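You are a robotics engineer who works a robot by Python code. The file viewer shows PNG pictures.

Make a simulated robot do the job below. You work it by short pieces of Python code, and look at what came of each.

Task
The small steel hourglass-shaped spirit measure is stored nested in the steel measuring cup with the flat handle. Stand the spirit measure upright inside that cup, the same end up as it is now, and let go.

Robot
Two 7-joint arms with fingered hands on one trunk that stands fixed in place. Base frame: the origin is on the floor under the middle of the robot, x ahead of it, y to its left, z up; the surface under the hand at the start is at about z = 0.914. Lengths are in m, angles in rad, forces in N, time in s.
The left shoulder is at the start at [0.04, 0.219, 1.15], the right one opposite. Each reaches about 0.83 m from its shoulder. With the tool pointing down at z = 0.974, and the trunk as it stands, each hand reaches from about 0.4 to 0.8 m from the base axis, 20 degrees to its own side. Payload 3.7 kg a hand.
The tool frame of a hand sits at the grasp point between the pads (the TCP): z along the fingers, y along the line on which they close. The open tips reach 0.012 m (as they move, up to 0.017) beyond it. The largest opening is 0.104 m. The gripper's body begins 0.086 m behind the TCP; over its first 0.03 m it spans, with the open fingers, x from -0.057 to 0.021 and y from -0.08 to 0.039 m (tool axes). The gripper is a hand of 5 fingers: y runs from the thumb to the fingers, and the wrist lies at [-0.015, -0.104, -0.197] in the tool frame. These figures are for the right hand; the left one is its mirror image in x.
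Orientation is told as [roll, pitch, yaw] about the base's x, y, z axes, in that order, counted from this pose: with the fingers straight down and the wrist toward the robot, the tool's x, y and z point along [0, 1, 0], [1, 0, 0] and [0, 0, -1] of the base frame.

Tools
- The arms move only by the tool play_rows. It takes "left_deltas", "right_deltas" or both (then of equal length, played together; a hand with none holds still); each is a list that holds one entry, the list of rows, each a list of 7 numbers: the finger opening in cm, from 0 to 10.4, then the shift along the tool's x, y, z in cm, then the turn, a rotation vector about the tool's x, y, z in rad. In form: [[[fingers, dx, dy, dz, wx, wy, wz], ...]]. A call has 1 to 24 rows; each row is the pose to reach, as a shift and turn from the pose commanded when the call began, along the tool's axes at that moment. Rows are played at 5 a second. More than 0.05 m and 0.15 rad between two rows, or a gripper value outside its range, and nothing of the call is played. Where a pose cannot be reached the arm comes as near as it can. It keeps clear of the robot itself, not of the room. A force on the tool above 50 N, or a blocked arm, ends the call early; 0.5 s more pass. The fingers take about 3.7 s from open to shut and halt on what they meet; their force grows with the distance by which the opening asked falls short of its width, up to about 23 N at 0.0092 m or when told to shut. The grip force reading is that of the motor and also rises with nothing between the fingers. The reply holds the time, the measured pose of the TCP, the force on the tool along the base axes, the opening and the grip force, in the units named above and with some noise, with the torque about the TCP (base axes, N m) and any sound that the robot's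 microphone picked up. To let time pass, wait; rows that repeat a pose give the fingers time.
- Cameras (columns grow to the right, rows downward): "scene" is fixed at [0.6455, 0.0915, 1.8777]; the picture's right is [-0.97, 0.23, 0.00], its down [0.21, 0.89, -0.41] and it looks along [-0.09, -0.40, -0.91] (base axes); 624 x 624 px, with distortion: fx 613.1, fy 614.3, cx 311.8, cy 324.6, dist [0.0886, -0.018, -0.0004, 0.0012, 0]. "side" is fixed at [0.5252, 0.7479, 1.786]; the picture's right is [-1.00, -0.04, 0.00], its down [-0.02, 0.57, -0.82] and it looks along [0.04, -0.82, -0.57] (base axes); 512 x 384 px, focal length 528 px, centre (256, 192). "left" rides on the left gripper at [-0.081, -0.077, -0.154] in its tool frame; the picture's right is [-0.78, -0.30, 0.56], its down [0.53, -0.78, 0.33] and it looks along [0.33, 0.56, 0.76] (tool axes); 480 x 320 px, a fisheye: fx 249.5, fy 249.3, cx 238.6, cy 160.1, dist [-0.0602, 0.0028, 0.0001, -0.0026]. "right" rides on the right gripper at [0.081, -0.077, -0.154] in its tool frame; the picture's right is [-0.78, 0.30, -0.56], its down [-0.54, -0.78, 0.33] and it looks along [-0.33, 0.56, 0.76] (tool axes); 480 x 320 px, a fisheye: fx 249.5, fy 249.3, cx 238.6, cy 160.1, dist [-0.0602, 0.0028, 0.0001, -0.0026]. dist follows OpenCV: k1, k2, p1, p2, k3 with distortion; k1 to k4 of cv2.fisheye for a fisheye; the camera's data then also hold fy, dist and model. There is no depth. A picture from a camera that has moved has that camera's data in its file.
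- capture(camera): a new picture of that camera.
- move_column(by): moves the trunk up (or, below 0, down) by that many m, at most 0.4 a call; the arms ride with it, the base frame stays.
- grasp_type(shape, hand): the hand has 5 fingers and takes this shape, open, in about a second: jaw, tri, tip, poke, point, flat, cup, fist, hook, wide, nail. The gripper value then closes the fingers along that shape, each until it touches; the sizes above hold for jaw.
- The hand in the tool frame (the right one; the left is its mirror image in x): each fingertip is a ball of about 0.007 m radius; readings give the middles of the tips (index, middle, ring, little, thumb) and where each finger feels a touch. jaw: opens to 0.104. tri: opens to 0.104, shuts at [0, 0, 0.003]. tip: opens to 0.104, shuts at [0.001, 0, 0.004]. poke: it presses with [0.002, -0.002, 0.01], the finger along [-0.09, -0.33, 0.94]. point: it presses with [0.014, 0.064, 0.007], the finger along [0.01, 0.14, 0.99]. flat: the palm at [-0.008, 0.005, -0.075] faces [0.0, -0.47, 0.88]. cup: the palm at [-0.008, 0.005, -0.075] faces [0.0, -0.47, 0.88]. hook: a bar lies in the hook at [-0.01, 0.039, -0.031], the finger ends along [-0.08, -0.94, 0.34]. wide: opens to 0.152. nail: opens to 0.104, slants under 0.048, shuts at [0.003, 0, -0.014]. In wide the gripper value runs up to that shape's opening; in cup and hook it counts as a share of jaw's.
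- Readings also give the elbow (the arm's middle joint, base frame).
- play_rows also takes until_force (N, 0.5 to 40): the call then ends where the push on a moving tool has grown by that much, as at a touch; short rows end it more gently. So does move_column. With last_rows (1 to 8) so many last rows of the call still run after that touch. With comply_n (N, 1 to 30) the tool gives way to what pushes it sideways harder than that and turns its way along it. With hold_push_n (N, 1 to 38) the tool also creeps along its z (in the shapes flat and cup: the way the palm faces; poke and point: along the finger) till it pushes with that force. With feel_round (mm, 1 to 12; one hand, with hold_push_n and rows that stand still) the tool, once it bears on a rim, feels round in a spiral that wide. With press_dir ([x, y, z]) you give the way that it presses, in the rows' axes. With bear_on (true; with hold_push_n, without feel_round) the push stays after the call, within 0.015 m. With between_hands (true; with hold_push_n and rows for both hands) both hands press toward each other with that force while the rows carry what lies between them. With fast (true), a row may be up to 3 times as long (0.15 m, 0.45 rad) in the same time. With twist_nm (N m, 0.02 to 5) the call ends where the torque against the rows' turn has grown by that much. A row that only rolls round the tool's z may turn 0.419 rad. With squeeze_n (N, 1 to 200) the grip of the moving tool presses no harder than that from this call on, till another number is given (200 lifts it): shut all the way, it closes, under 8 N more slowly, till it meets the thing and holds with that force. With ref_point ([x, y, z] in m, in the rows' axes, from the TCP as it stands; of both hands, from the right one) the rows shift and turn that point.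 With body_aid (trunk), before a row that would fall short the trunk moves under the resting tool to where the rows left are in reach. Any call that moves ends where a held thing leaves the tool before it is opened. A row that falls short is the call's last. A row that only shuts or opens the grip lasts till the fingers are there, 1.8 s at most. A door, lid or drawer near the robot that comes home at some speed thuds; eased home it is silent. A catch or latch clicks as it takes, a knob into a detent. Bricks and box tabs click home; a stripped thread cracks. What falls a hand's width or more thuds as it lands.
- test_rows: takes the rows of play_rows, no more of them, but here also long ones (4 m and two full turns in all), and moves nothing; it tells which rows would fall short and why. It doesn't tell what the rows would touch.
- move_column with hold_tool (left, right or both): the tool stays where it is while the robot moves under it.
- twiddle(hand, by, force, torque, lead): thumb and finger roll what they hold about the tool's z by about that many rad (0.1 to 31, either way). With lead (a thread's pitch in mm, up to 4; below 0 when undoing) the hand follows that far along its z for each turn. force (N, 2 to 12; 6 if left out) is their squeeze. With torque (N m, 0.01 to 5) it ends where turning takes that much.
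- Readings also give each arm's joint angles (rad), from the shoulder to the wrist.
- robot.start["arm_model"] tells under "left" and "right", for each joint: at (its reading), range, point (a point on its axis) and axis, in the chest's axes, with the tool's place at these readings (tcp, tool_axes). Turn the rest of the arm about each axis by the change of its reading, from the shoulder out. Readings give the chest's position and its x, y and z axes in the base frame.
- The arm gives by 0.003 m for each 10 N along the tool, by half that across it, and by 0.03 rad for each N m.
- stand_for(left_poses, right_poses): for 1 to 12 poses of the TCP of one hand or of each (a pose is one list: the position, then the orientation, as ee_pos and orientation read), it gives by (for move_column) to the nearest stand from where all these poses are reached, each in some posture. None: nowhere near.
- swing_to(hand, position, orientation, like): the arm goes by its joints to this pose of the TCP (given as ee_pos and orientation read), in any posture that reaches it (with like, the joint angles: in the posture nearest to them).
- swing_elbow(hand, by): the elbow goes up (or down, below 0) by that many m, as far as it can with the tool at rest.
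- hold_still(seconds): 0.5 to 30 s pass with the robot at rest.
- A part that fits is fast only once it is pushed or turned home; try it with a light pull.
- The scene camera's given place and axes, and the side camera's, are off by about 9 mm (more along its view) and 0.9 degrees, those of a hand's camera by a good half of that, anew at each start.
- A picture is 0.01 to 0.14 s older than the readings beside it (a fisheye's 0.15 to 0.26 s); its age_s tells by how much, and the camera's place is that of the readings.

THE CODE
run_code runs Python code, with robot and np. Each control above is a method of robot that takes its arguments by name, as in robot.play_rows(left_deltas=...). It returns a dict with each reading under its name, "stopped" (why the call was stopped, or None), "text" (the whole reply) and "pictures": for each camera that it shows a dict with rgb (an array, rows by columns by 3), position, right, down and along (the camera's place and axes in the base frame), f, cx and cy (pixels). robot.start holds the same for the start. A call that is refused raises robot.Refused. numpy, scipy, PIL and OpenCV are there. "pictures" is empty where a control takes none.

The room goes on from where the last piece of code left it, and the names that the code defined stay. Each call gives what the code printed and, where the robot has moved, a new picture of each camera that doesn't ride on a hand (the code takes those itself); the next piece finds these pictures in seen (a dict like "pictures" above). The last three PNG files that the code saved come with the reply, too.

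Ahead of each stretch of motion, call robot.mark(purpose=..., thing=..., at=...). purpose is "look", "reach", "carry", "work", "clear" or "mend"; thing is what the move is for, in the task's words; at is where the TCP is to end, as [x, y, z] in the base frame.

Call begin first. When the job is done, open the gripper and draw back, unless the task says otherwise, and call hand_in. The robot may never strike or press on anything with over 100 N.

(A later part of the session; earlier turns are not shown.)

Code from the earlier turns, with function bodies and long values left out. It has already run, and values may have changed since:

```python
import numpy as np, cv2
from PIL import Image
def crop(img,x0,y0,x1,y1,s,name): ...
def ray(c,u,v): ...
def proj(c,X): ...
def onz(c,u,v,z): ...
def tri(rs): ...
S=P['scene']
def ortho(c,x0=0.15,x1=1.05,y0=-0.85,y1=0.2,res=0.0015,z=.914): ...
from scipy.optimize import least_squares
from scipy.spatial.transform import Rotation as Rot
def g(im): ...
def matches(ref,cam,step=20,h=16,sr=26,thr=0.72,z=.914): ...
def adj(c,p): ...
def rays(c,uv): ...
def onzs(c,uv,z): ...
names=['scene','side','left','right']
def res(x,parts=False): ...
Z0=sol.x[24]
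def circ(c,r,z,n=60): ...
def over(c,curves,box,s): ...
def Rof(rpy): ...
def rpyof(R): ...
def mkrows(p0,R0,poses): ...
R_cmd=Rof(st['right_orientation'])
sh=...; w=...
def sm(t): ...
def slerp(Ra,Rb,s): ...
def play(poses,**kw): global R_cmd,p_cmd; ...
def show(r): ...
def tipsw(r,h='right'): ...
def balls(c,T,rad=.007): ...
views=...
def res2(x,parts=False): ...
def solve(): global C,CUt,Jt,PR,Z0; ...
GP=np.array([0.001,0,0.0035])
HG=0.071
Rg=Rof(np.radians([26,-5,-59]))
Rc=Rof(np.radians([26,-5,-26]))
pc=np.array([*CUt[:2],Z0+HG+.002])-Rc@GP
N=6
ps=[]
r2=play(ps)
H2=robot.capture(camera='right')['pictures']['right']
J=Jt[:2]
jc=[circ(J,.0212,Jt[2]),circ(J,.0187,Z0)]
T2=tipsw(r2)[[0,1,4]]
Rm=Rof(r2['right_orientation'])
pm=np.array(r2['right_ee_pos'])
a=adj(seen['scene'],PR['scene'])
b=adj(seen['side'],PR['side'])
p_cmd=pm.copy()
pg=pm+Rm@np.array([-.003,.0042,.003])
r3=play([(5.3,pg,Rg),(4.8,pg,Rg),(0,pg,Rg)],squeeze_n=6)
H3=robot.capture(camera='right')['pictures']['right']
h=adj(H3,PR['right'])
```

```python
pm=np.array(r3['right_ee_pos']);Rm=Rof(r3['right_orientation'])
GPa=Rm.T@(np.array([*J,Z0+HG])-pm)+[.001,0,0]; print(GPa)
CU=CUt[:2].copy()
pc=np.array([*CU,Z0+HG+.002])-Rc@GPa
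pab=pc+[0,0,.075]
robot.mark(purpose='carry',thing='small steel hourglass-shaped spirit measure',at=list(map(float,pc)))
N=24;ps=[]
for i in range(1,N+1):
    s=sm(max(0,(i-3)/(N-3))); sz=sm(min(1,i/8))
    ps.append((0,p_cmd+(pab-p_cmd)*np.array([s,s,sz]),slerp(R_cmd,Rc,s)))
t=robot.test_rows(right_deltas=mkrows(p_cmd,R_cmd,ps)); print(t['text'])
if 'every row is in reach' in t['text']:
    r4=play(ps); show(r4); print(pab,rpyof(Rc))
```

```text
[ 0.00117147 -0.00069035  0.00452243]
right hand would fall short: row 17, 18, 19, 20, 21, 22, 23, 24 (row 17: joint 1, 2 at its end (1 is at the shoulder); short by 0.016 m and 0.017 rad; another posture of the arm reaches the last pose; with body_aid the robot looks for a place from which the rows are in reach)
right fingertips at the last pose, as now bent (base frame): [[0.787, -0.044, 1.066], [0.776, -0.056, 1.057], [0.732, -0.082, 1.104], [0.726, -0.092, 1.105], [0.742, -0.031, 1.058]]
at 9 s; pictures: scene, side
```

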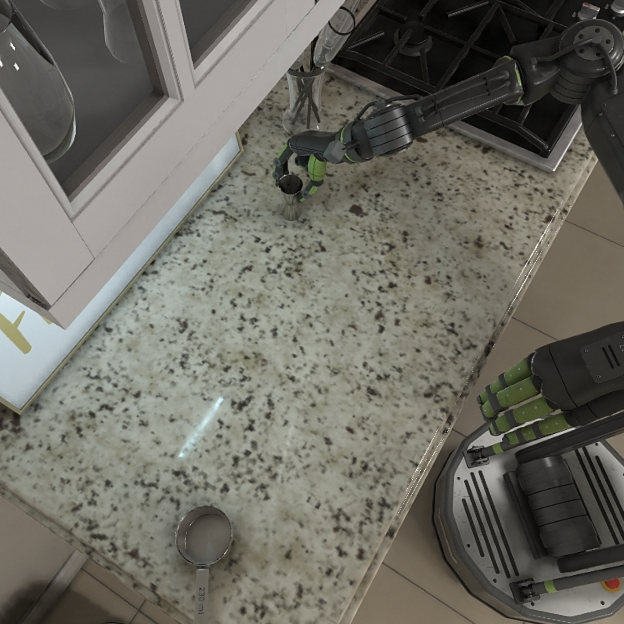

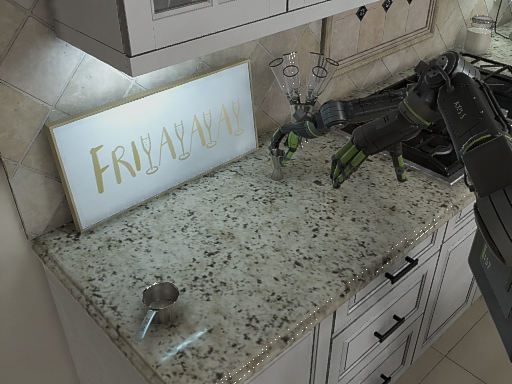

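```python
AM=robot.start['arm_model']['right']
def fk(q):
    R=np.eye(3);t=np.zeros(3);pts=[]
    for a,p,ax,qi in zip(AM['at'],AM['point'],AM['axis'],q):
        p=np.array(p);ax=np.array(ax)/np.linalg.norm(ax);pts.append(R@p+t)
        Ri=Rot.from_rotvec(ax*(qi-a)).as_matrix(); t=t+R@(p-Ri@p); R=R@Ri
    ch=np.array([.0016,-.0037,1.1486])
    return R@np.array(AM['tcp'])+t+ch,R@np.array(AM['tool_axes']).T,np.array(pts)+ch
q3=np.array(r3['right_joint angles']);print(fk(q3))
def tst(ps):
    return robot.test_rows(right_deltas=mkrows(p_cmd,R_cmd,ps))['text'].split('\n')[0][:200]
print('long',tst([(0,p_cmd+[0,0,.075],R_cmd),(0,pab,Rc),(0,pc,Rc)]))
def carry(bow,yawc=-26,ypow=1,N=24,h=.075,lag=3):
    Rc_=Rof(np.radians([26,-5,yawc]));pe=np.array([*CU,Z0+HG+.002+h])-Rc_@GPa;ps=[]
    for i in range(1,N+1):
        s=sm(max(0,(i-lag)/(N-lag))); sz=sm(min(1,i/8))
        p=p_cmd+(pe-p_cmd)*np.array([s,s,sz])+np.array([-.91,.41,0])*bow*6.75*s*(1-s)**2
        ps.append((0,p,slerp(R_cmd,Rc_,s**ypow)))
    return ps
for bow in(0,.03,.06,.09,.12):
    for yp in(.6,1,2):
        print(bow,yp,tst(carry(bow,ypow=yp)))
```

```text
(array([ 0.51762116, -0.57809453,  0.98927287]), array([[ 0.74968973,  0.51390759,  0.4169798 ],
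       [ 0.49767047, -0.85310469,  0.15666507],
       [ 0.43623872,  0.09006792, -0.89532052]]), array([[ 0.041     , -0.1518    ,  1.1495    ],
       [ 0.04104235, -0.22030005,  1.14967594],
       [ 0.04758993, -0.31355255,  1.16771454],
       [ 0.08241524, -0.53037528,  1.20599967],
       [ 0.17612161, -0.54269127,  1.19044552],
       [ 0.37043275, -0.52737062,  1.14989496],
       [ 0.40573217, -0.54868182,  1.1135272 ]]))
long right hand would fall short: row 2, 3 (row 2: joint 1, 2 at its end (1 is at the shoulder); short by 0.173 m and 0.157 rad; another posture of the arm reaches the last pose; with body_aid the robot lo
0 0.6 right hand would fall short: row 17, 18, 19, 20, 21, 22, 23, 24 (row 17: joint 1, 2 at its end (1 is at the shoulder); short by 0.011 m and 0.0 rad; another posture of the arm reaches the last pose; w
0 1 right hand would fall short: row 17, 18, 19, 20, 21, 22, 23, 24 (row 17: joint 1, 2 at its end (1 is at the shoulder); short by 0.016 m and 0.017 rad; another posture of the arm reaches the last pose;
0 2 right hand would fall short: row 17, 18, 19, 20, 21, 22, 23, 24 (row 17: joint 1, 2 at its end (1 is at the shoulder); short by 0.03 m and 0.035 rad; another posture of the arm reaches the last pose; 
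0.03 0.6 right hand would fall short: row 17, 18, 19, 20, 21, 22, 23, 24 (row 17: joint 1, 2 at its end (1 is at the shoulder); short by 0.005 m and 0.0 rad; another posture of the arm reaches the last pose; w
0.03 1 right hand would fall short: row 17, 18, 19, 20, 21, 22, 23, 24 (row 17: joint 1, 2 at its end (1 is at the shoulder); short by 0.009 m and 0.0 rad; another posture of the arm reaches the last pose; w
0.03 2 right hand would fall short: row 17, 18, 19, 20, 21, 22, 23, 24 (row 17: joint 1, 2 at its end (1 is at the shoulder); short by 0.023 m and 0.035 rad; another posture of the arm reaches the last pose;
0.06 0.6 right hand would fall short: row 18, 19, 20, 21, 22, 23, 24 (row 18: joint 1, 2 at its end (1 is at the shoulder); short by 0.038 m and 0.017 rad; another posture of the arm reaches the last pose; wit
0.06 1 right hand would fall short: row 17, 18, 19, 20, 21, 22, 23, 24 (row 17: joint 1, 2 at its end (1 is at the shoulder); short by 0.004 m and 0.0 rad; another posture of the arm reaches the last pose; w
0.06 2 right hand would fall short: row 17, 18, 19, 20, 21, 22, 23, 24 (row 17: joint 1, 2 at its end (1 is at the shoulder); short by 0.017 m and 0.017 rad; another posture of the arm reaches the last pose;
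0.09 0.6 right hand would fall short: row 18, 19, 20, 21, 22, 23, 24 (row 18: joint 1, 2 at its end (1 is at the shoulder); short by 0.034 m and 0.017 rad; another posture of the arm reaches the last pose; wit
0.09 1 right hand would fall short: row 18, 19, 20, 21, 22, 23, 24 (row 18: joint 1, 2 at its end (1 is at the shoulder); short by 0.038 m and 0.035 rad; another posture of the arm reaches the last pose; wit
0.09 2 right hand would fall short: row 17, 18, 19, 20, 21, 22, 23, 24 (row 17: joint 1, 2 at its end (1 is at the shoulder); short by 0.012 m and 0.017 rad; another posture of the arm reaches the last pose;
0.12 0.6 right hand would fall short: row 18, 19, 20, 21, 22, 23, 24 (row 18: joint 1, 2 at its end (1 is at the shoulder); short by 0.03 m and 0.017 rad; another posture of the arm reaches the last pose; with
0.12 1 right hand would fall short: row 18, 19, 20, 21, 22, 23, 24 (row 18: joint 1, 2 at its end (1 is at the shoulder); short by 0.035 m and 0.035 rad; another posture of the arm reaches the last pose; wit
0.12 2 right hand would fall short: row 17, 18, 19, 20, 21, 22, 23, 24 (row 17: joint 1, 2 at its end (1 is at the shoulder); short by 0.008 m and 0.0 rad; another posture of the arm reaches the last pose; w
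at 9 s; pictures: scene, side
```

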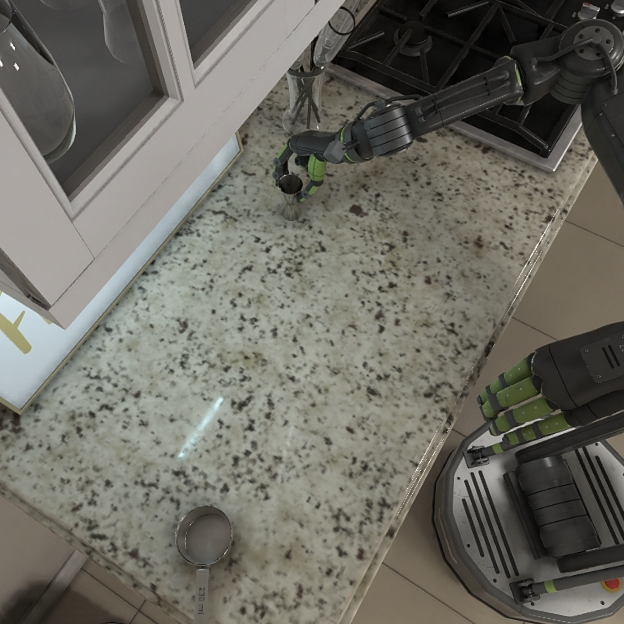

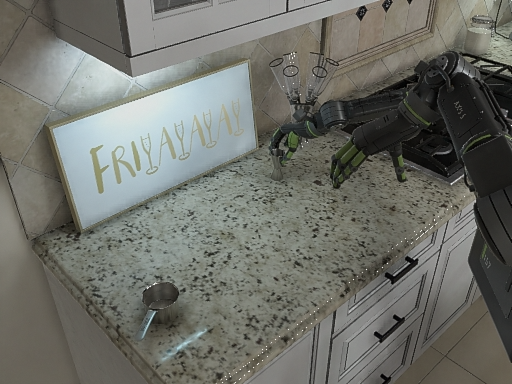

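```python
lo,hi=np.array(AM['range']).T
def err(q,p,R):
    a,b,_=fk(q);return np.concatenate([p-a,.3*Rot.from_matrix(R@b.T).as_rotvec()])
def jac(q):
    a,b,_=fk(q);return np.stack([-err(q+1e-5*np.eye(7)[i],a,b)/1e-5 for i in range(7)],1)
def ik(q,p,R,n=30):
    q=q.copy()
    for _ in range(n):
        e=err(q,p,R)
        if np.linalg.norm(e)<1e-5:break
        Jm=jac(q);q=np.clip(q+Jm.T@np.linalg.solve(Jm@Jm.T+1e-5*np.eye(6),e),lo,hi)
    return q,np.linalg.norm(err(q,p,R))
np.set_printoptions(precision=3,suppress=True,linewidth=160)
p3,R3,_=fk(q3)
for dx,dy in [(0,0),(-.015,0),(-.022,0),(-.03,0),(-.025,.03)]:
    q=q3.copy()
    for s in np.linspace(0,1,8): q,e=ik(q,p3+s*np.array([dx,dy,.078]),R3)
    ql=q.copy()
    W=fk(q)[2][5]-fk(q)[2][1];u=np.array([np.cos(q[1])*np.sin(q[0]),-np.sin(q[1]),-np.cos(q[1])*np.cos(q[0])])
    print(dx,dy,'lifted',q,'miss deg',np.degrees(np.arccos(-W[1]/np.linalg.norm(W))-np.arccos(u@W/np.linalg.norm(W))),'elbow',fk(q)[2][3])
q=q3.copy()
for s in np.linspace(0,1,8): q,e=ik(q,p3+s*np.array([0,0,.078]),R3)
ql=q.copy()
for j3 in np.arange(-1.5,1.6,.3):
    best=None
    for j5 in(0,1.2,2.2):
        f=lambda x:np.concatenate([err(x,pab,Rc),[x[2]-j3]])
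        s=least_squares(f,np.array([1.4,0,j3,.6,j5,-.8,1.5]),bounds=(lo,hi))
        if s.cost<1e-8 and(best is None or np.linalg.norm(s.x-ql)<np.linalg.norm(best-ql)):best=s.x
    if best is None: continue
    tr=[fk(ql+(best-ql)*s) for s in np.linspace(0,1,11)]
    up=R3.T@[0,0,1]
    print(best,'mid',tr[5][0],'zrange',min(t[0][2] for t in tr).round(3),max(t[0][2] for t in tr).round(3),'tilt',np.degrees(max(np.arccos(min(1,(t[1]@up)[2])) for t in tr)).round(0),'elb',min(t[2][3][2] for t in tr).round(3))
```

```text
0 0 lifted [-0.196  1.833  0.179  1.585  1.246 -0.882  1.446] miss deg 4.576145107266388 elbow [ 0.077 -0.526  1.231]
-0.015 0 lifted [-0.035  1.742  0.112  1.637  1.185 -0.972  1.41 ] miss deg 1.924735810823954 elbow [ 0.063 -0.532  1.206]
-0.022 0 lifted [ 0.083  1.676  0.061  1.66   1.144 -1.038  1.378] miss deg 0.689379929904009 elbow [ 0.058 -0.536  1.186]
-0.03 0 lifted [ 0.278  1.708 -0.159  1.686  1.163 -1.011  1.394] miss deg -0.7023213764072339 elbow [ 0.049 -0.535  1.194]
-0.025 0.03 lifted [ 0.099  1.673  0.058  1.764  1.096 -1.095  1.476] miss deg 0.625873249533188 elbow [ 0.058 -0.536  1.186]
[ 1.679  0.05  -1.5    0.604  1.103 -0.981  1.263] mid [ 0.607 -0.457  0.817] zrange 0.817 1.067 tilt 36.0 elb 1.016
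[ 1.593  0.031 -1.2    0.604  0.842 -1.06   1.2  ] mid [ 0.607 -0.491  0.832] zrange 0.832 1.067 tilt 32.0 elb 1.009
[ 1.516 -0.013 -0.9    0.604  0.583 -1.123  1.118] mid [ 0.607 -0.522  0.847] zrange 0.846 1.067 tilt 28.0 elb 0.999
[ 1.454 -0.079 -0.6    0.604  0.322 -1.166  1.022] mid [ 0.606 -0.552  0.861] zrange 0.856 1.067 tilt 24.0 elb 0.989
[ 1.415 -0.16  -0.3    0.604  0.06  -1.184  0.918] mid [ 0.603 -0.582  0.877] zrange 0.867 1.067 tilt 21.0 elb 0.98
[ 1.401 -0.249 -0.     0.604 -0.201 -1.177  0.813] mid [ 0.599 -0.613  0.894] zrange 0.878 1.067 tilt 19.0 elb 0.973
[ 1.415 -0.336  0.3    0.604 -0.456 -1.146  0.715] mid [ 0.591 -0.647  0.914] zrange 0.891 1.075 tilt 18.0 elb 0.969
at 9 s; pictures: none, as the robot has not moved
```

```python
def carry2(dx,dy,dyaw=0,h=.075,N=24,n1=7):
    R1=Rof(np.radians([26,-5,-59+dyaw]));p1=p_cmd+[dx,dy,h];ps=[]
    for i in range(1,n1+1):
        s=sm(i/n1);ps.append((0,p_cmd+(p1-p_cmd)*s,slerp(R_cmd,R1,s)))
    for i in range(1,N-n1+1):
        s=i/(N-n1);ps.append((0,p1+(pab-p1)*s,slerp(R1,Rc,s)))
    return ps
for dx in(-.02,-.03,-.045,-.06,-.09):
    print(dx,[(dy,dyaw,tst(carry2(dx,dy,dyaw))[:35].replace('right hand would fall short: ','')) for dy in(0,.04,.1) for dyaw in(0,15)])
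```

```text
-0.02 [(0, 0, 'row 20'), (0, 15, 'row 20'), (0.04, 0, 'row 20'), (0.04, 15, 'row 20'), (0.1, 0, 'row 19'), (0.1, 15, 'row 19')]
-0.03 [(0, 0, 'row 20'), (0, 15, 'row 20'), (0.04, 0, 'row 20'), (0.04, 15, 'row 20'), (0.1, 0, 'row 19'), (0.1, 15, 'row 19')]
-0.045 [(0, 0, 'row 20'), (0, 15, 'row 20'), (0.04, 0, 'row 20'), (0.04, 15, 'row 20'), (0.1, 0, 'row 19'), (0.1, 15, 'row 20')]
-0.06 [(0, 0, 'row 20'), (0, 15, 'row 20'), (0.04, 0, 'row 20'), (0.04, 15, 'row 20'), (0.1, 0, 'row 19'), (0.1, 15, 'row 20')]
-0.09 [(0, 0, 'row 20'), (0, 15, 'row 20'), (0.04, 0, 'row 20'), (0.04, 15, 'row 20'), (0.1, 0, 'row 20'), (0.1, 15, 'row 20')]
at 9 s; pictures: scene, side
```

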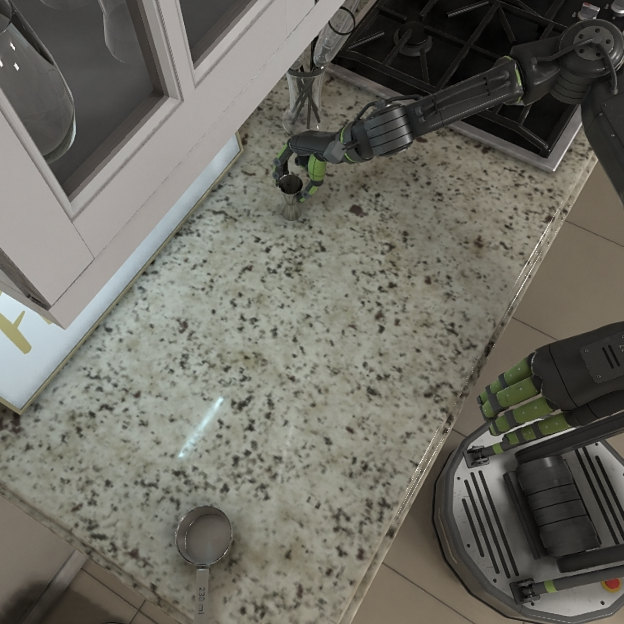

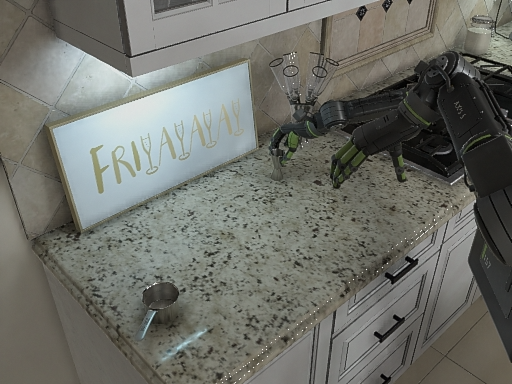

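```python
robot.mark(purpose='carry',thing='small steel hourglass-shaped spirit measure',at=list(map(float,pc)))
N=8;ps=[]
for i in range(1,N+1):
    s=sm(i/N);ps.append((0,p_cmd+np.array([-.028*s*s,.03*s*s,.076*s]),R_cmd))
r4=play(ps);show(r4);print(p_cmd)
q=np.array(r4['right_joint angles'])
W=fk(q)[2][5]-fk(q)[2][1];u=np.array([np.cos(q[1])*np.sin(q[0]),-np.sin(q[1]),-np.cos(q[1])*np.cos(q[0])])
print('miss',np.degrees(np.arccos(-W[1]/np.linalg.norm(W))-np.arccos(u@W/np.linalg.norm(W))))
def carry3(N=22):
    return [(0,p_cmd+(pab-p_cmd)*sm(i/N),slerp(R_cmd,Rc,sm(i/N))) for i in range(1,N+1)]
t=tst(carry3());print(t)
if r4['stopped'] is None and r4['right_grip_width']>.02 and 'every row' not in t:
    r5=robot.swing_elbow(hand='right',by=float(1.10-r4['right_elbow'][2]));show(r5)
    print(tst(carry3()))
H4=robot.capture(camera='right')['pictures']['right']
Image.fromarray(np.hstack([over(H,[],(170,135,300,280),6) for H in(H3,H4)])).save('a.png')
```

```text
clock: 10.8
right_ee_pos: [0.4883, -0.5494, 1.0595]
right_orientation: [0.453, -0.084, -1.029]
right_contact_force: [-0.2, -0.8, -1.6]
right_ft_torque: [0.0, -0.01, 0.03]
right_grip_width: 0.0286
right_grasp_force: 4.4
right_shape: tri
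right_fingertips: [[0.0075, 0.0207, 0.0042], [-0.0092, 0.0169, 0.0043], [-0.0248, -0.0055, -0.0618], [-0.0375, -0.0059, -0.0677], [0.0001, -0.0236, 0.003]]
right_touch: [[0.0093, 0.0166, 0.0016], [-0.0059, 0.0127, 0.0026], -, -, [0.0011, -0.0181, 0.0014]]
right_joint angles: [0.178, 1.742, -0.093, 1.782, 1.124, -1.021, 1.524]
right_elbow: [0.0479, -0.5341, 1.2043]
right joints allow a turn about the tool's z of: [2.269, -0.524]
trunk travel left (down, up): [-0.387, 0.084]
chest position: [0.0014, -0.0036, 1.1489]
chest axes: [[1.0, 0.0, -0.0009], [0.0, 1.0, 0.0024], [0.0009, -0.0024, 1.0]]
[ 0.49  -0.548  1.061]
miss -0.13826858482016038
every row is in reach
at 11 s; pictures: scene, side, a.png
```

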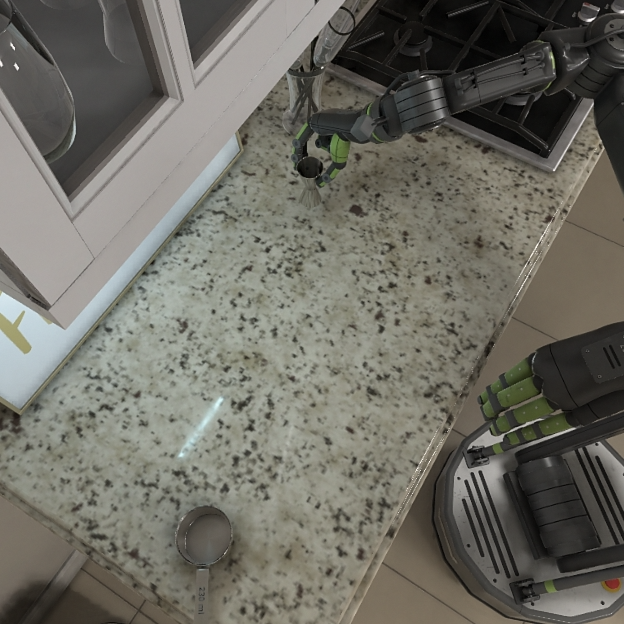

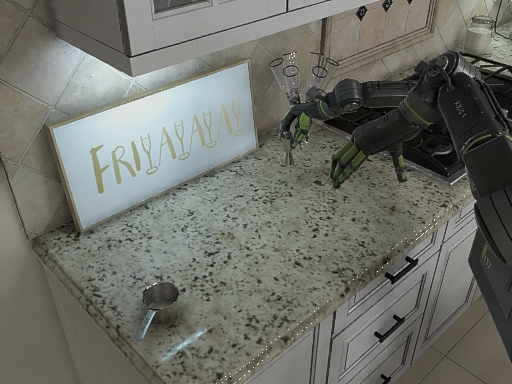

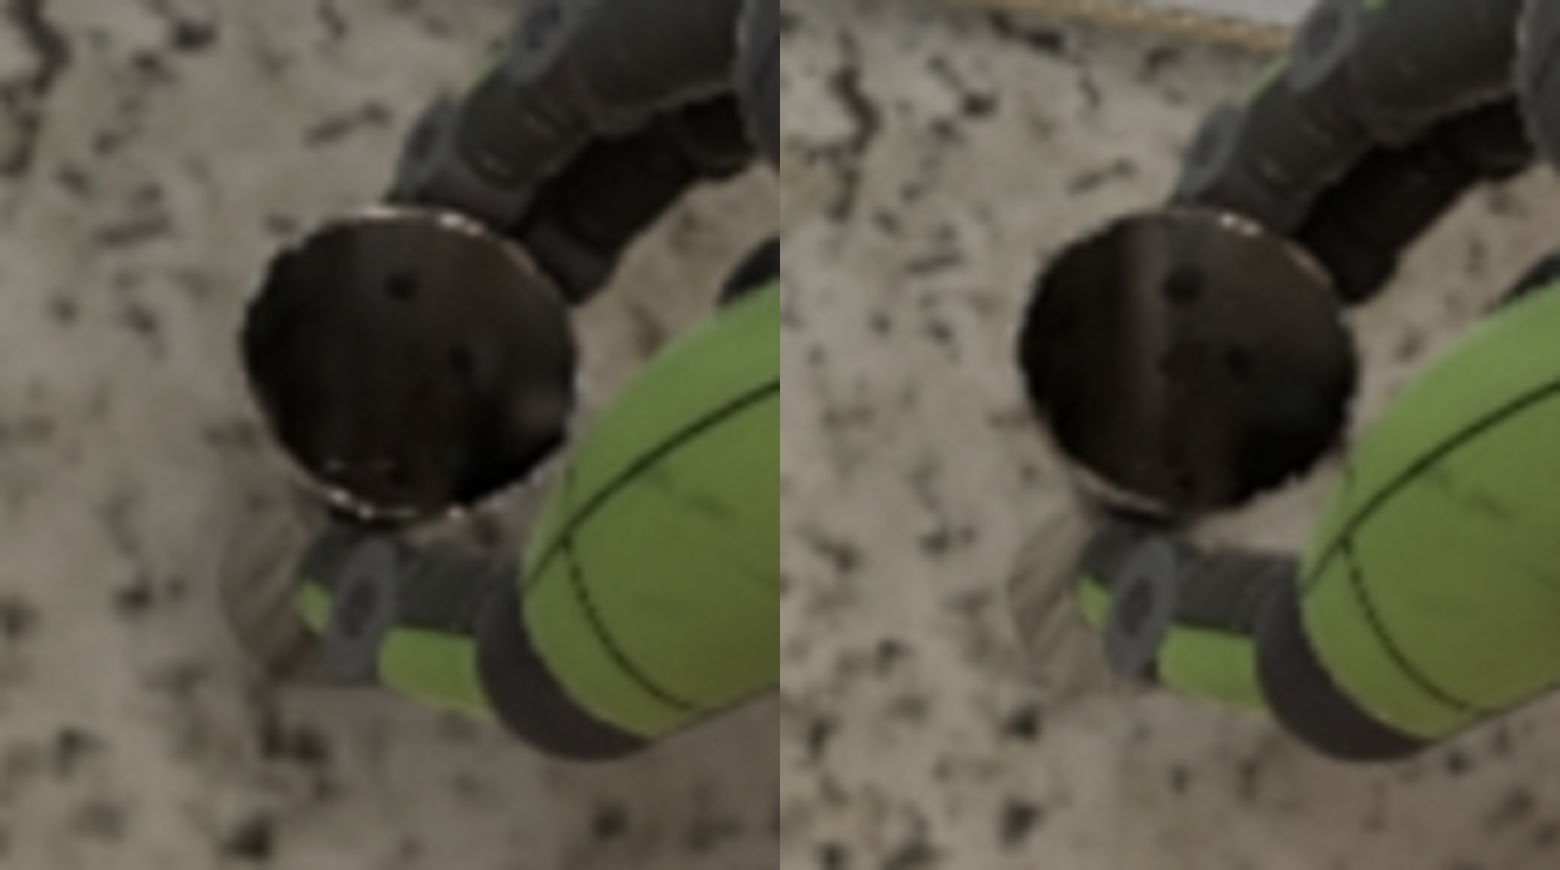

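```python
for N in(20,21,22,23,24): print(N,tst(carry3(N))[:60])
print('with descent',tst(carry3(22)+[(0,pab-[0,0,.04],Rc),(0,pc-[0,0,.006],Rc)]))
for d in([.01,0,0],[-.01,0,0],[0,0,.01],[0,0,-.01],[.02,0,0],[-.02,0,0]):
    ps=[(g_,p+np.array(d)*np.sin(np.pi*min(1,(i+1)/10)),R) for i,(g_,p,R) in enumerate(carry3(22))]
    print(d,tst(ps)[:60])
```

```text
20 every row is in reach
21 every row is in reach
22 every row is in reach
23 every row is in reach
24 every row is in reach
with descent every row is in reach
[0.01, 0, 0] every row is in reach
[-0.01, 0, 0] every row is in reach
[0, 0, 0.01] every row is in reach
[0, 0, -0.01] every row is in reach
[0.02, 0, 0] every row is in reach
[-0.02, 0, 0] every row is in reach
at 11 s; pictures: scene, side
```

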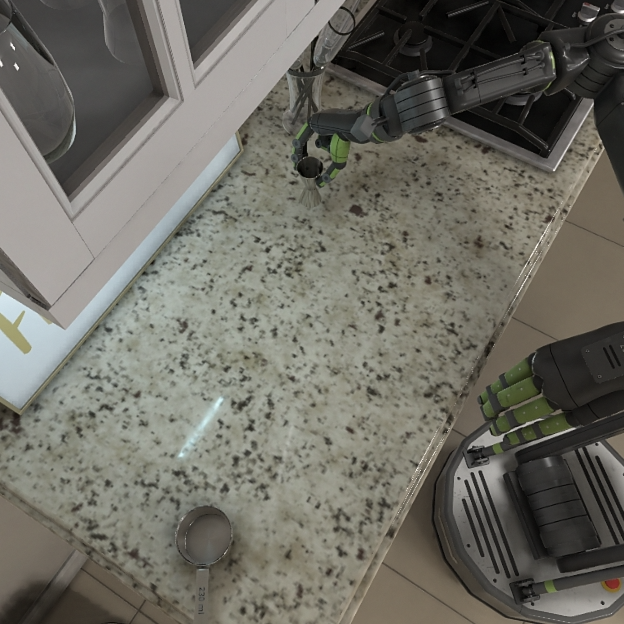

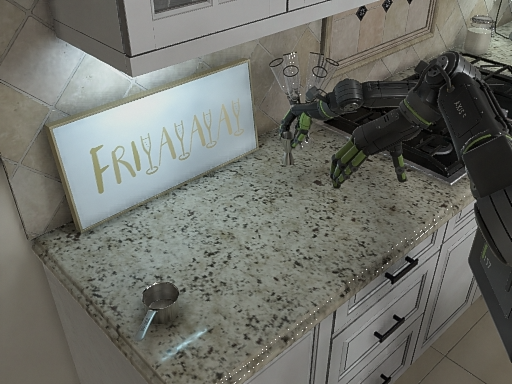

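```python
robot.mark(purpose='carry',thing='small steel hourglass-shaped spirit measure',at=list(map(float,pc)))
p_cmd=np.array(r4['right_ee_pos'])
r5=play(carry3(22));show(r5);print(pab,rpyof(Rc))
H5=robot.capture(camera='right')['pictures']['right']
cc=[circ(CU,.0395,CUt[2]),circ(CU,.035,Z0+.001)]
Image.fromarray(over(adj(H5,PR['right']),cc,(150,135,310,300),6)).save('a.png')
```

```text
clock: 12.4
right_ee_pos: [0.5162, -0.4963, 1.0599]
right_orientation: [0.445, -0.087, -0.972]
right_contact_force: [-0.4, 0.2, -1.1]
right_ft_torque: [-0.01, -0.03, 0.03]
right_grip_width: 0.0178
right_grasp_force: 0.1
right_shape: tri
right_fingertips: [[0.009, 0.0161, 0.0043], [-0.0092, 0.0112, 0.0036], [-0.0249, -0.007, -0.0565], [-0.0358, -0.0083, -0.0627], [0.0003, -0.0182, 0.0027]]
right_joint angles: [0.688, 1.278, -0.244, 1.813, 0.846, -1.449, 1.332]
right_elbow: [0.116, -0.5241, 1.086]
right joints allow a turn about the tool's z of: [2.443, -0.698]
trunk travel left (down, up): [-0.386, 0.085]
chest position: [0.002, -0.0033, 1.1491]
chest axes: [[1.0, 0.0, -0.0019], [0.0, 1.0, 0.002], [0.0019, -0.002, 1.0]]
stopped in row 5 (right hand): the held thing left the tool; the commanded pose is now the measured one
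[ 0.764 -0.042  1.063] [ 0.454 -0.087 -0.454]
at 13 s; pictures: scene, side, a.png
```

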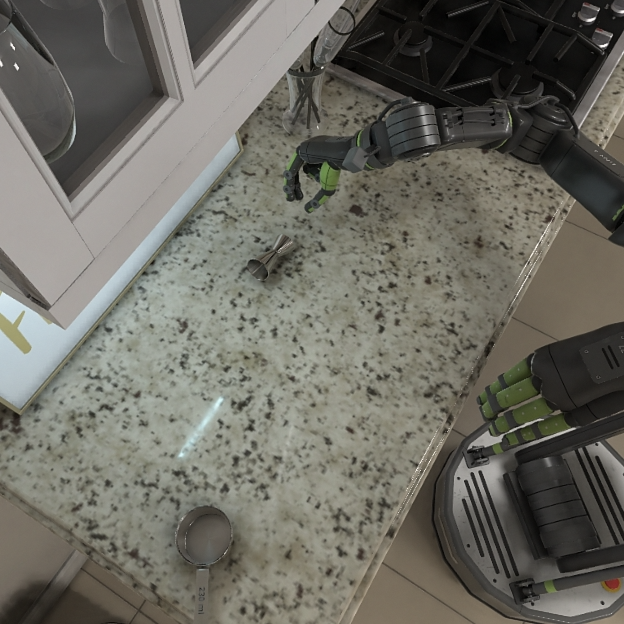

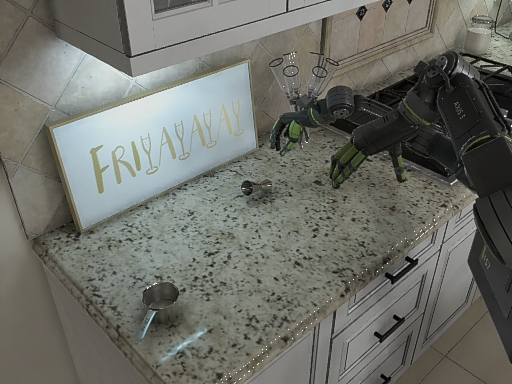

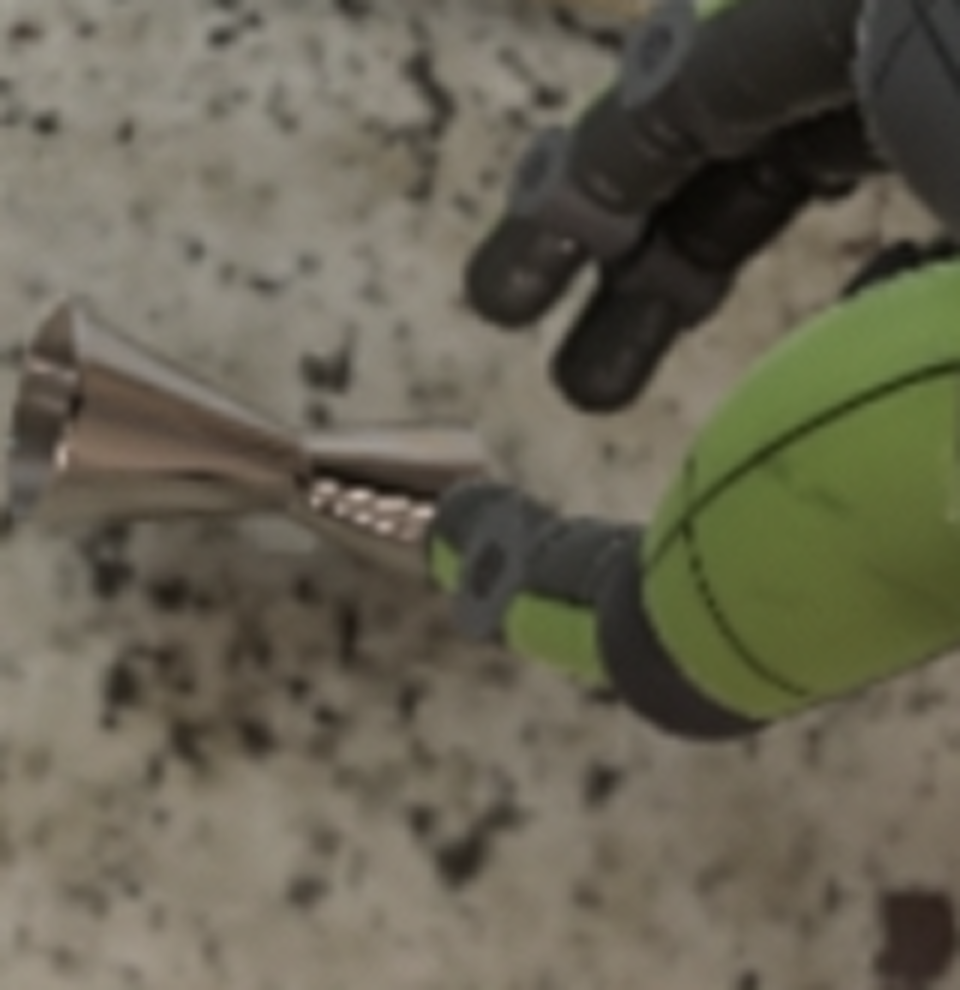

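```python
import time
A1={k:robot.capture(camera=k)['pictures'][k] for k in names}
time.sleep(1)
A2={k:robot.capture(camera=k)['pictures'][k] for k in names}
Image.fromarray(np.hstack([over(A2['scene'],[],(235,220,310,295),11),over(A2['side'],[],(230,160,285,215),15)])).save('a.png')
Image.fromarray(np.vstack([over(H,[],(120,160,290,255),7) for H in(H5,A2['right'])])).save('b.png')
Image.fromarray(np.hstack([over(A2['scene'],[],(270,130,360,220),9),over(A2['side'],[],(255,85,345,175),9)])).save('c.png')
t=robot.test_rows(right_deltas=[[[2,0,0,0,0,0,0]]]);print({k:v for k,v in t.items() if k!='pictures'})
```

```text
{'stopped': None, 'text': 'every row is in reach\nright fingertips at the last pose, as now bent (base frame): [[0.528, -0.496, 1.061], [0.513, -0.505, 1.054], [0.472, -0.515, 1.099], [0.461, -0.522, 1.1], [0.513, -0.491, 1.057]]', 'every row is in reach': '', 'right fingertips at the last pose, as now bent (base frame)': [[0.528, -0.496, 1.061], [0.513, -0.505, 1.054], [0.472, -0.515, 1.099], [0.461, -0.522, 1.1], [0.513, -0.491, 1.057]]}
at 13 s; pictures: scene, side, a.png, b.png, c.png
```

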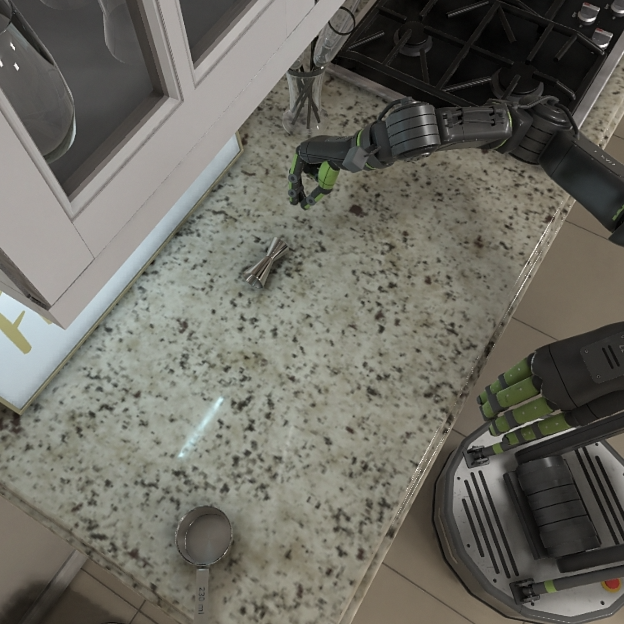

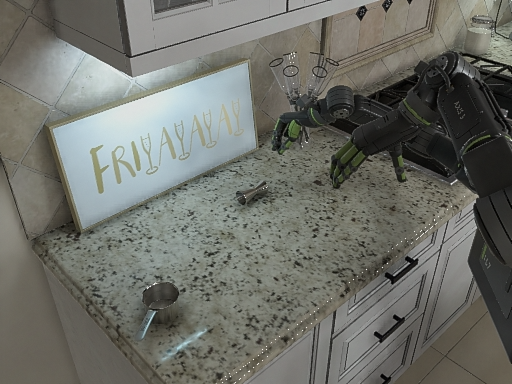

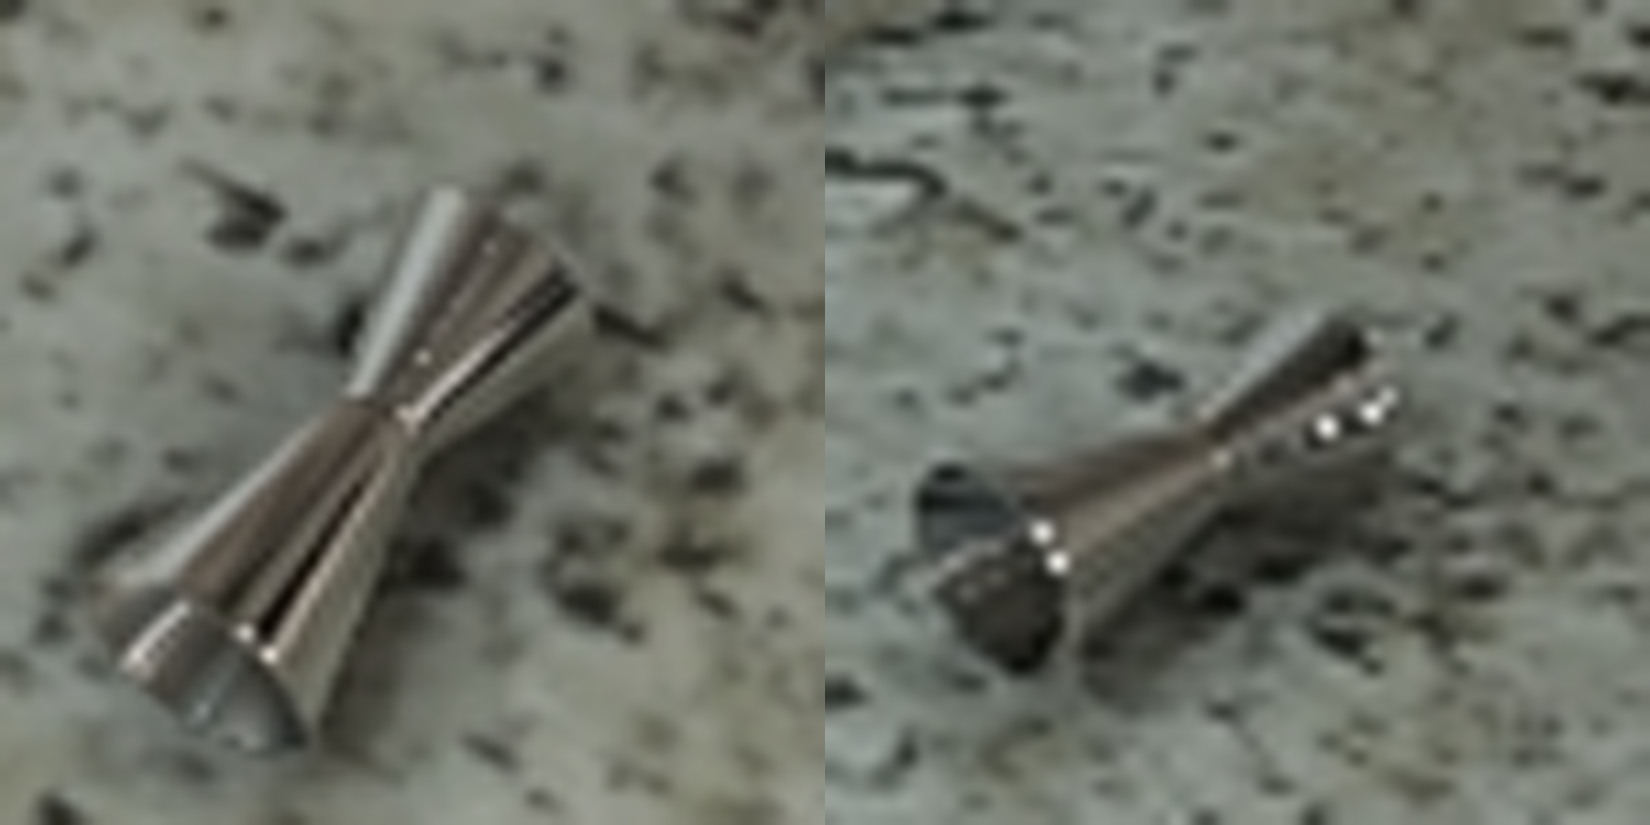

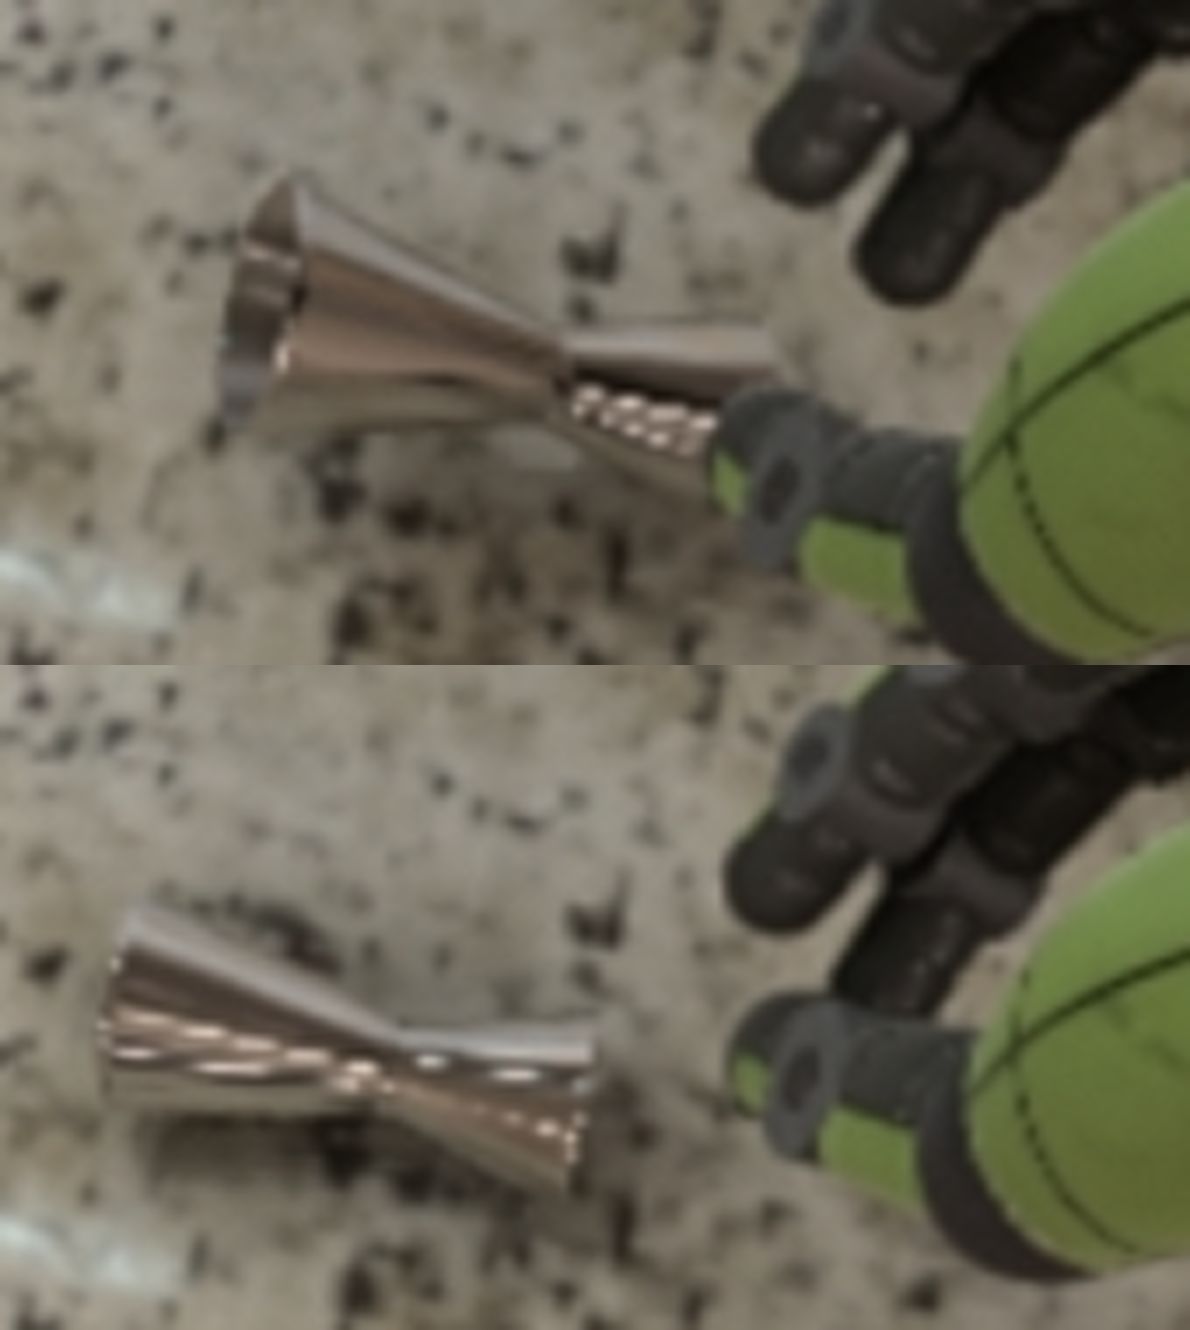

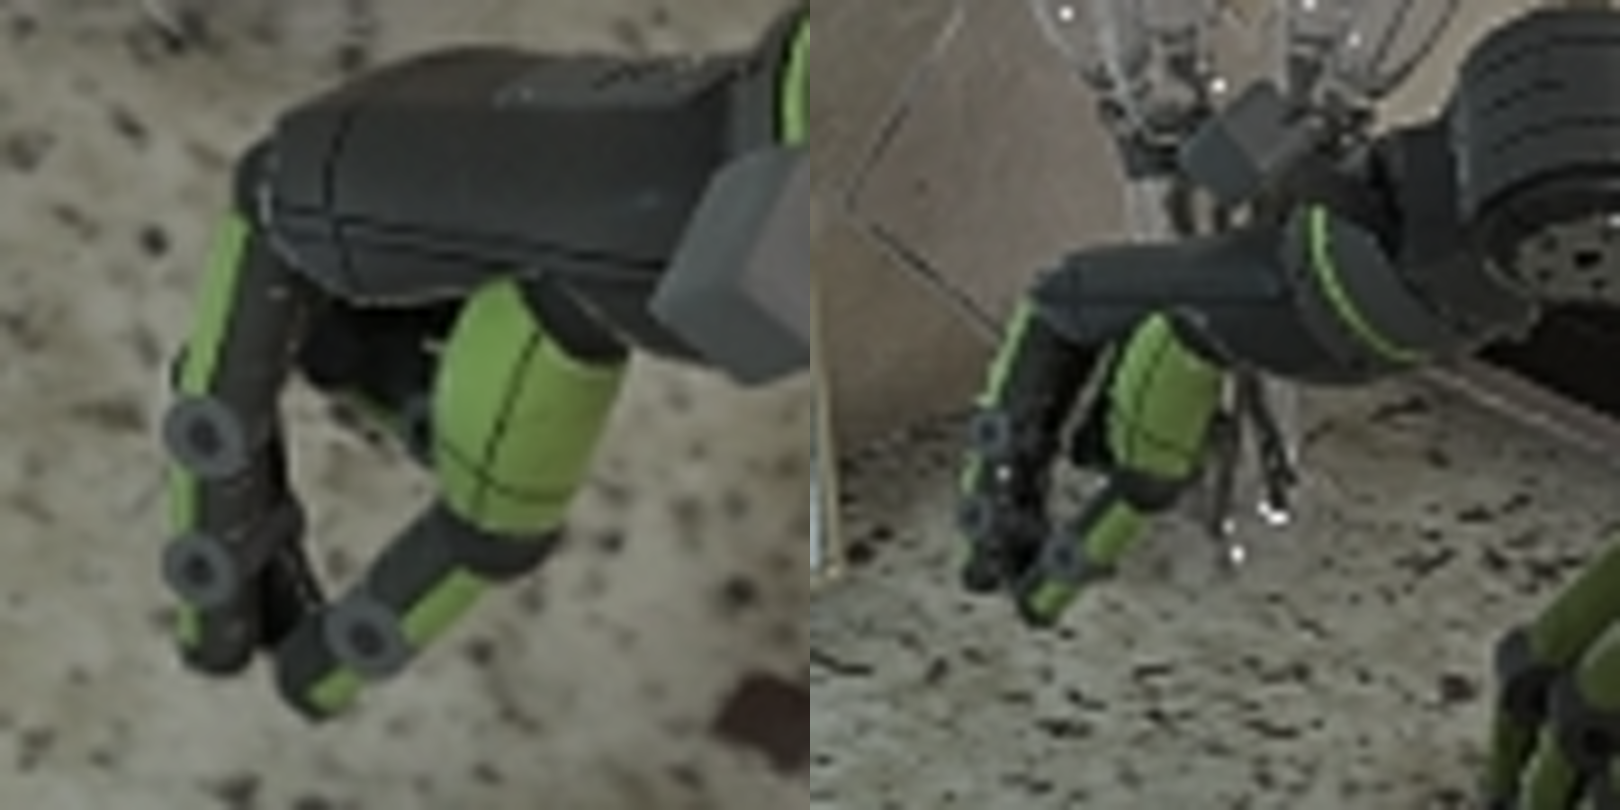

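```python
a=adj(A2['scene'],PR['scene']);b=adj(A2['side'],PR['side']);h=adj(A2['right'],PR['right'])
fs=lambda x,y:(235+x/11-.5,220+y/11-.5);fd=lambda x,y:(230+(x-825)/15-.5,160+y/15-.5);fh=lambda x,y:(120+x/7-.5,160+(y-665)/7-.5)
big=tri([ray(a,*fs(200,668)),ray(b,*fd(993,570)),ray(h,*fh(112,1015))]);print(big)
wst=tri([ray(a,*fs(385,425)),ray(b,*fd(1213,468)),ray(h,*fh(388,1068))]);print(wst)
sml=tri([ray(a,*fs(518,252)),ray(h,*fh(580,1105))]);print(sml)
def jig(base,ax):
    ax=ax/np.linalg.norm(ax);e1=np.cross(ax,[0.3,0.1,1.]);e1/=np.linalg.norm(e1);e2=np.cross(ax,e1)
    t=np.linspace(0,2*np.pi,40)[:,None]
    return [base+ax*s+r*(e1*np.cos(t)+e2*np.sin(t)) for s,r in((0,.0187),(.037,.0072),(.0872,.0212))]
ax=big[0]-sml[0];print(np.linalg.norm(ax),np.degrees(np.arctan2(ax[1],ax[0])));ax[2]=0;ax/=np.linalg.norm(ax);ax[2]=.0287
base=wst[0]-ax*.037;print(base,Z0)
JL=jig(base,ax)
Image.fromarray(np.hstack([over(a,JL,(235,220,310,295),8),over(b,JL,(230,160,280,210),12),over(h,JL,(125,175,215,250),8)])).save('a.png')
# finger joints in the tool frame
pm=np.array(r5['right_ee_pos']);Rm=Rof(r5['right_orientation'])
gs=lambda x,y:(270+x/9-.5,130+y/9-.5);gd=lambda x,y:(255+(x-810)/9-.5,85+y/9-.5)
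for n,u1,u2,u3 in[('iPIP',(202,436),(990,430),None),('iDIP',(198,570),(976,514),(810,757)),('tIP',(366,640),(1062,554),(803,1078))]:
    X,e=tri([ray(a,*gs(*u1)),ray(b,*gd(*u2))]+([ray(h,*fh(*u3))] if u3 else []));print(n,(Rm.T@(X-pm)).round(4)*1000,np.round(e,4))
for n,u1 in[('ringPIP',(335,352)),('ringDIP',(432,425))]:
    o,d=ray(a,*gs(*u1));o=Rm.T@(o-pm);d=Rm.T@d;print(n,(o+d*(-.022-o[0])/d[0])*1000)
print('stove',onz(a,553,170,Z0+.01),onz(a,325,65,Z0+.01),'edge',onz(a,350,620,Z0),onz(a,620,125,Z0))
```

```text
(array([ 0.618, -0.435,  0.937]), [np.float64(0.0018363078798992126), np.float64(0.0007026882766509626), np.float64(0.0012373687273574984)])
(array([ 0.581, -0.475,  0.934]), [np.float64(0.001003608025810677), np.float64(0.0022884634538544355), np.float64(0.0017181849605989775)])
(array([ 0.554, -0.498,  0.943]), [np.float64(0.0005225416592701153), np.float64(0.000522541659270138)])
0.0894363401141 44.22366249176791
[ 0.554 -0.501  0.933] 0.9113649107756897
iPIP [ 19.5  21.2 -34.4] [0. 0.]
iDIP [ 16.9  14.6 -10.3] [0.002 0.001 0.002]
tIP [  8.2 -17.9 -15.2] [0.    0.001 0.001]
ringPIP [-22.     23.61  -36.057]
ringDIP [-22.      0.727 -37.173]
stove [ 0.014 -0.547  0.921] [ 0.371 -0.911  0.921] edge [0.589 0.113 0.911] [-0.159 -0.624  0.911]
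at 13 s; pictures: a.png
```

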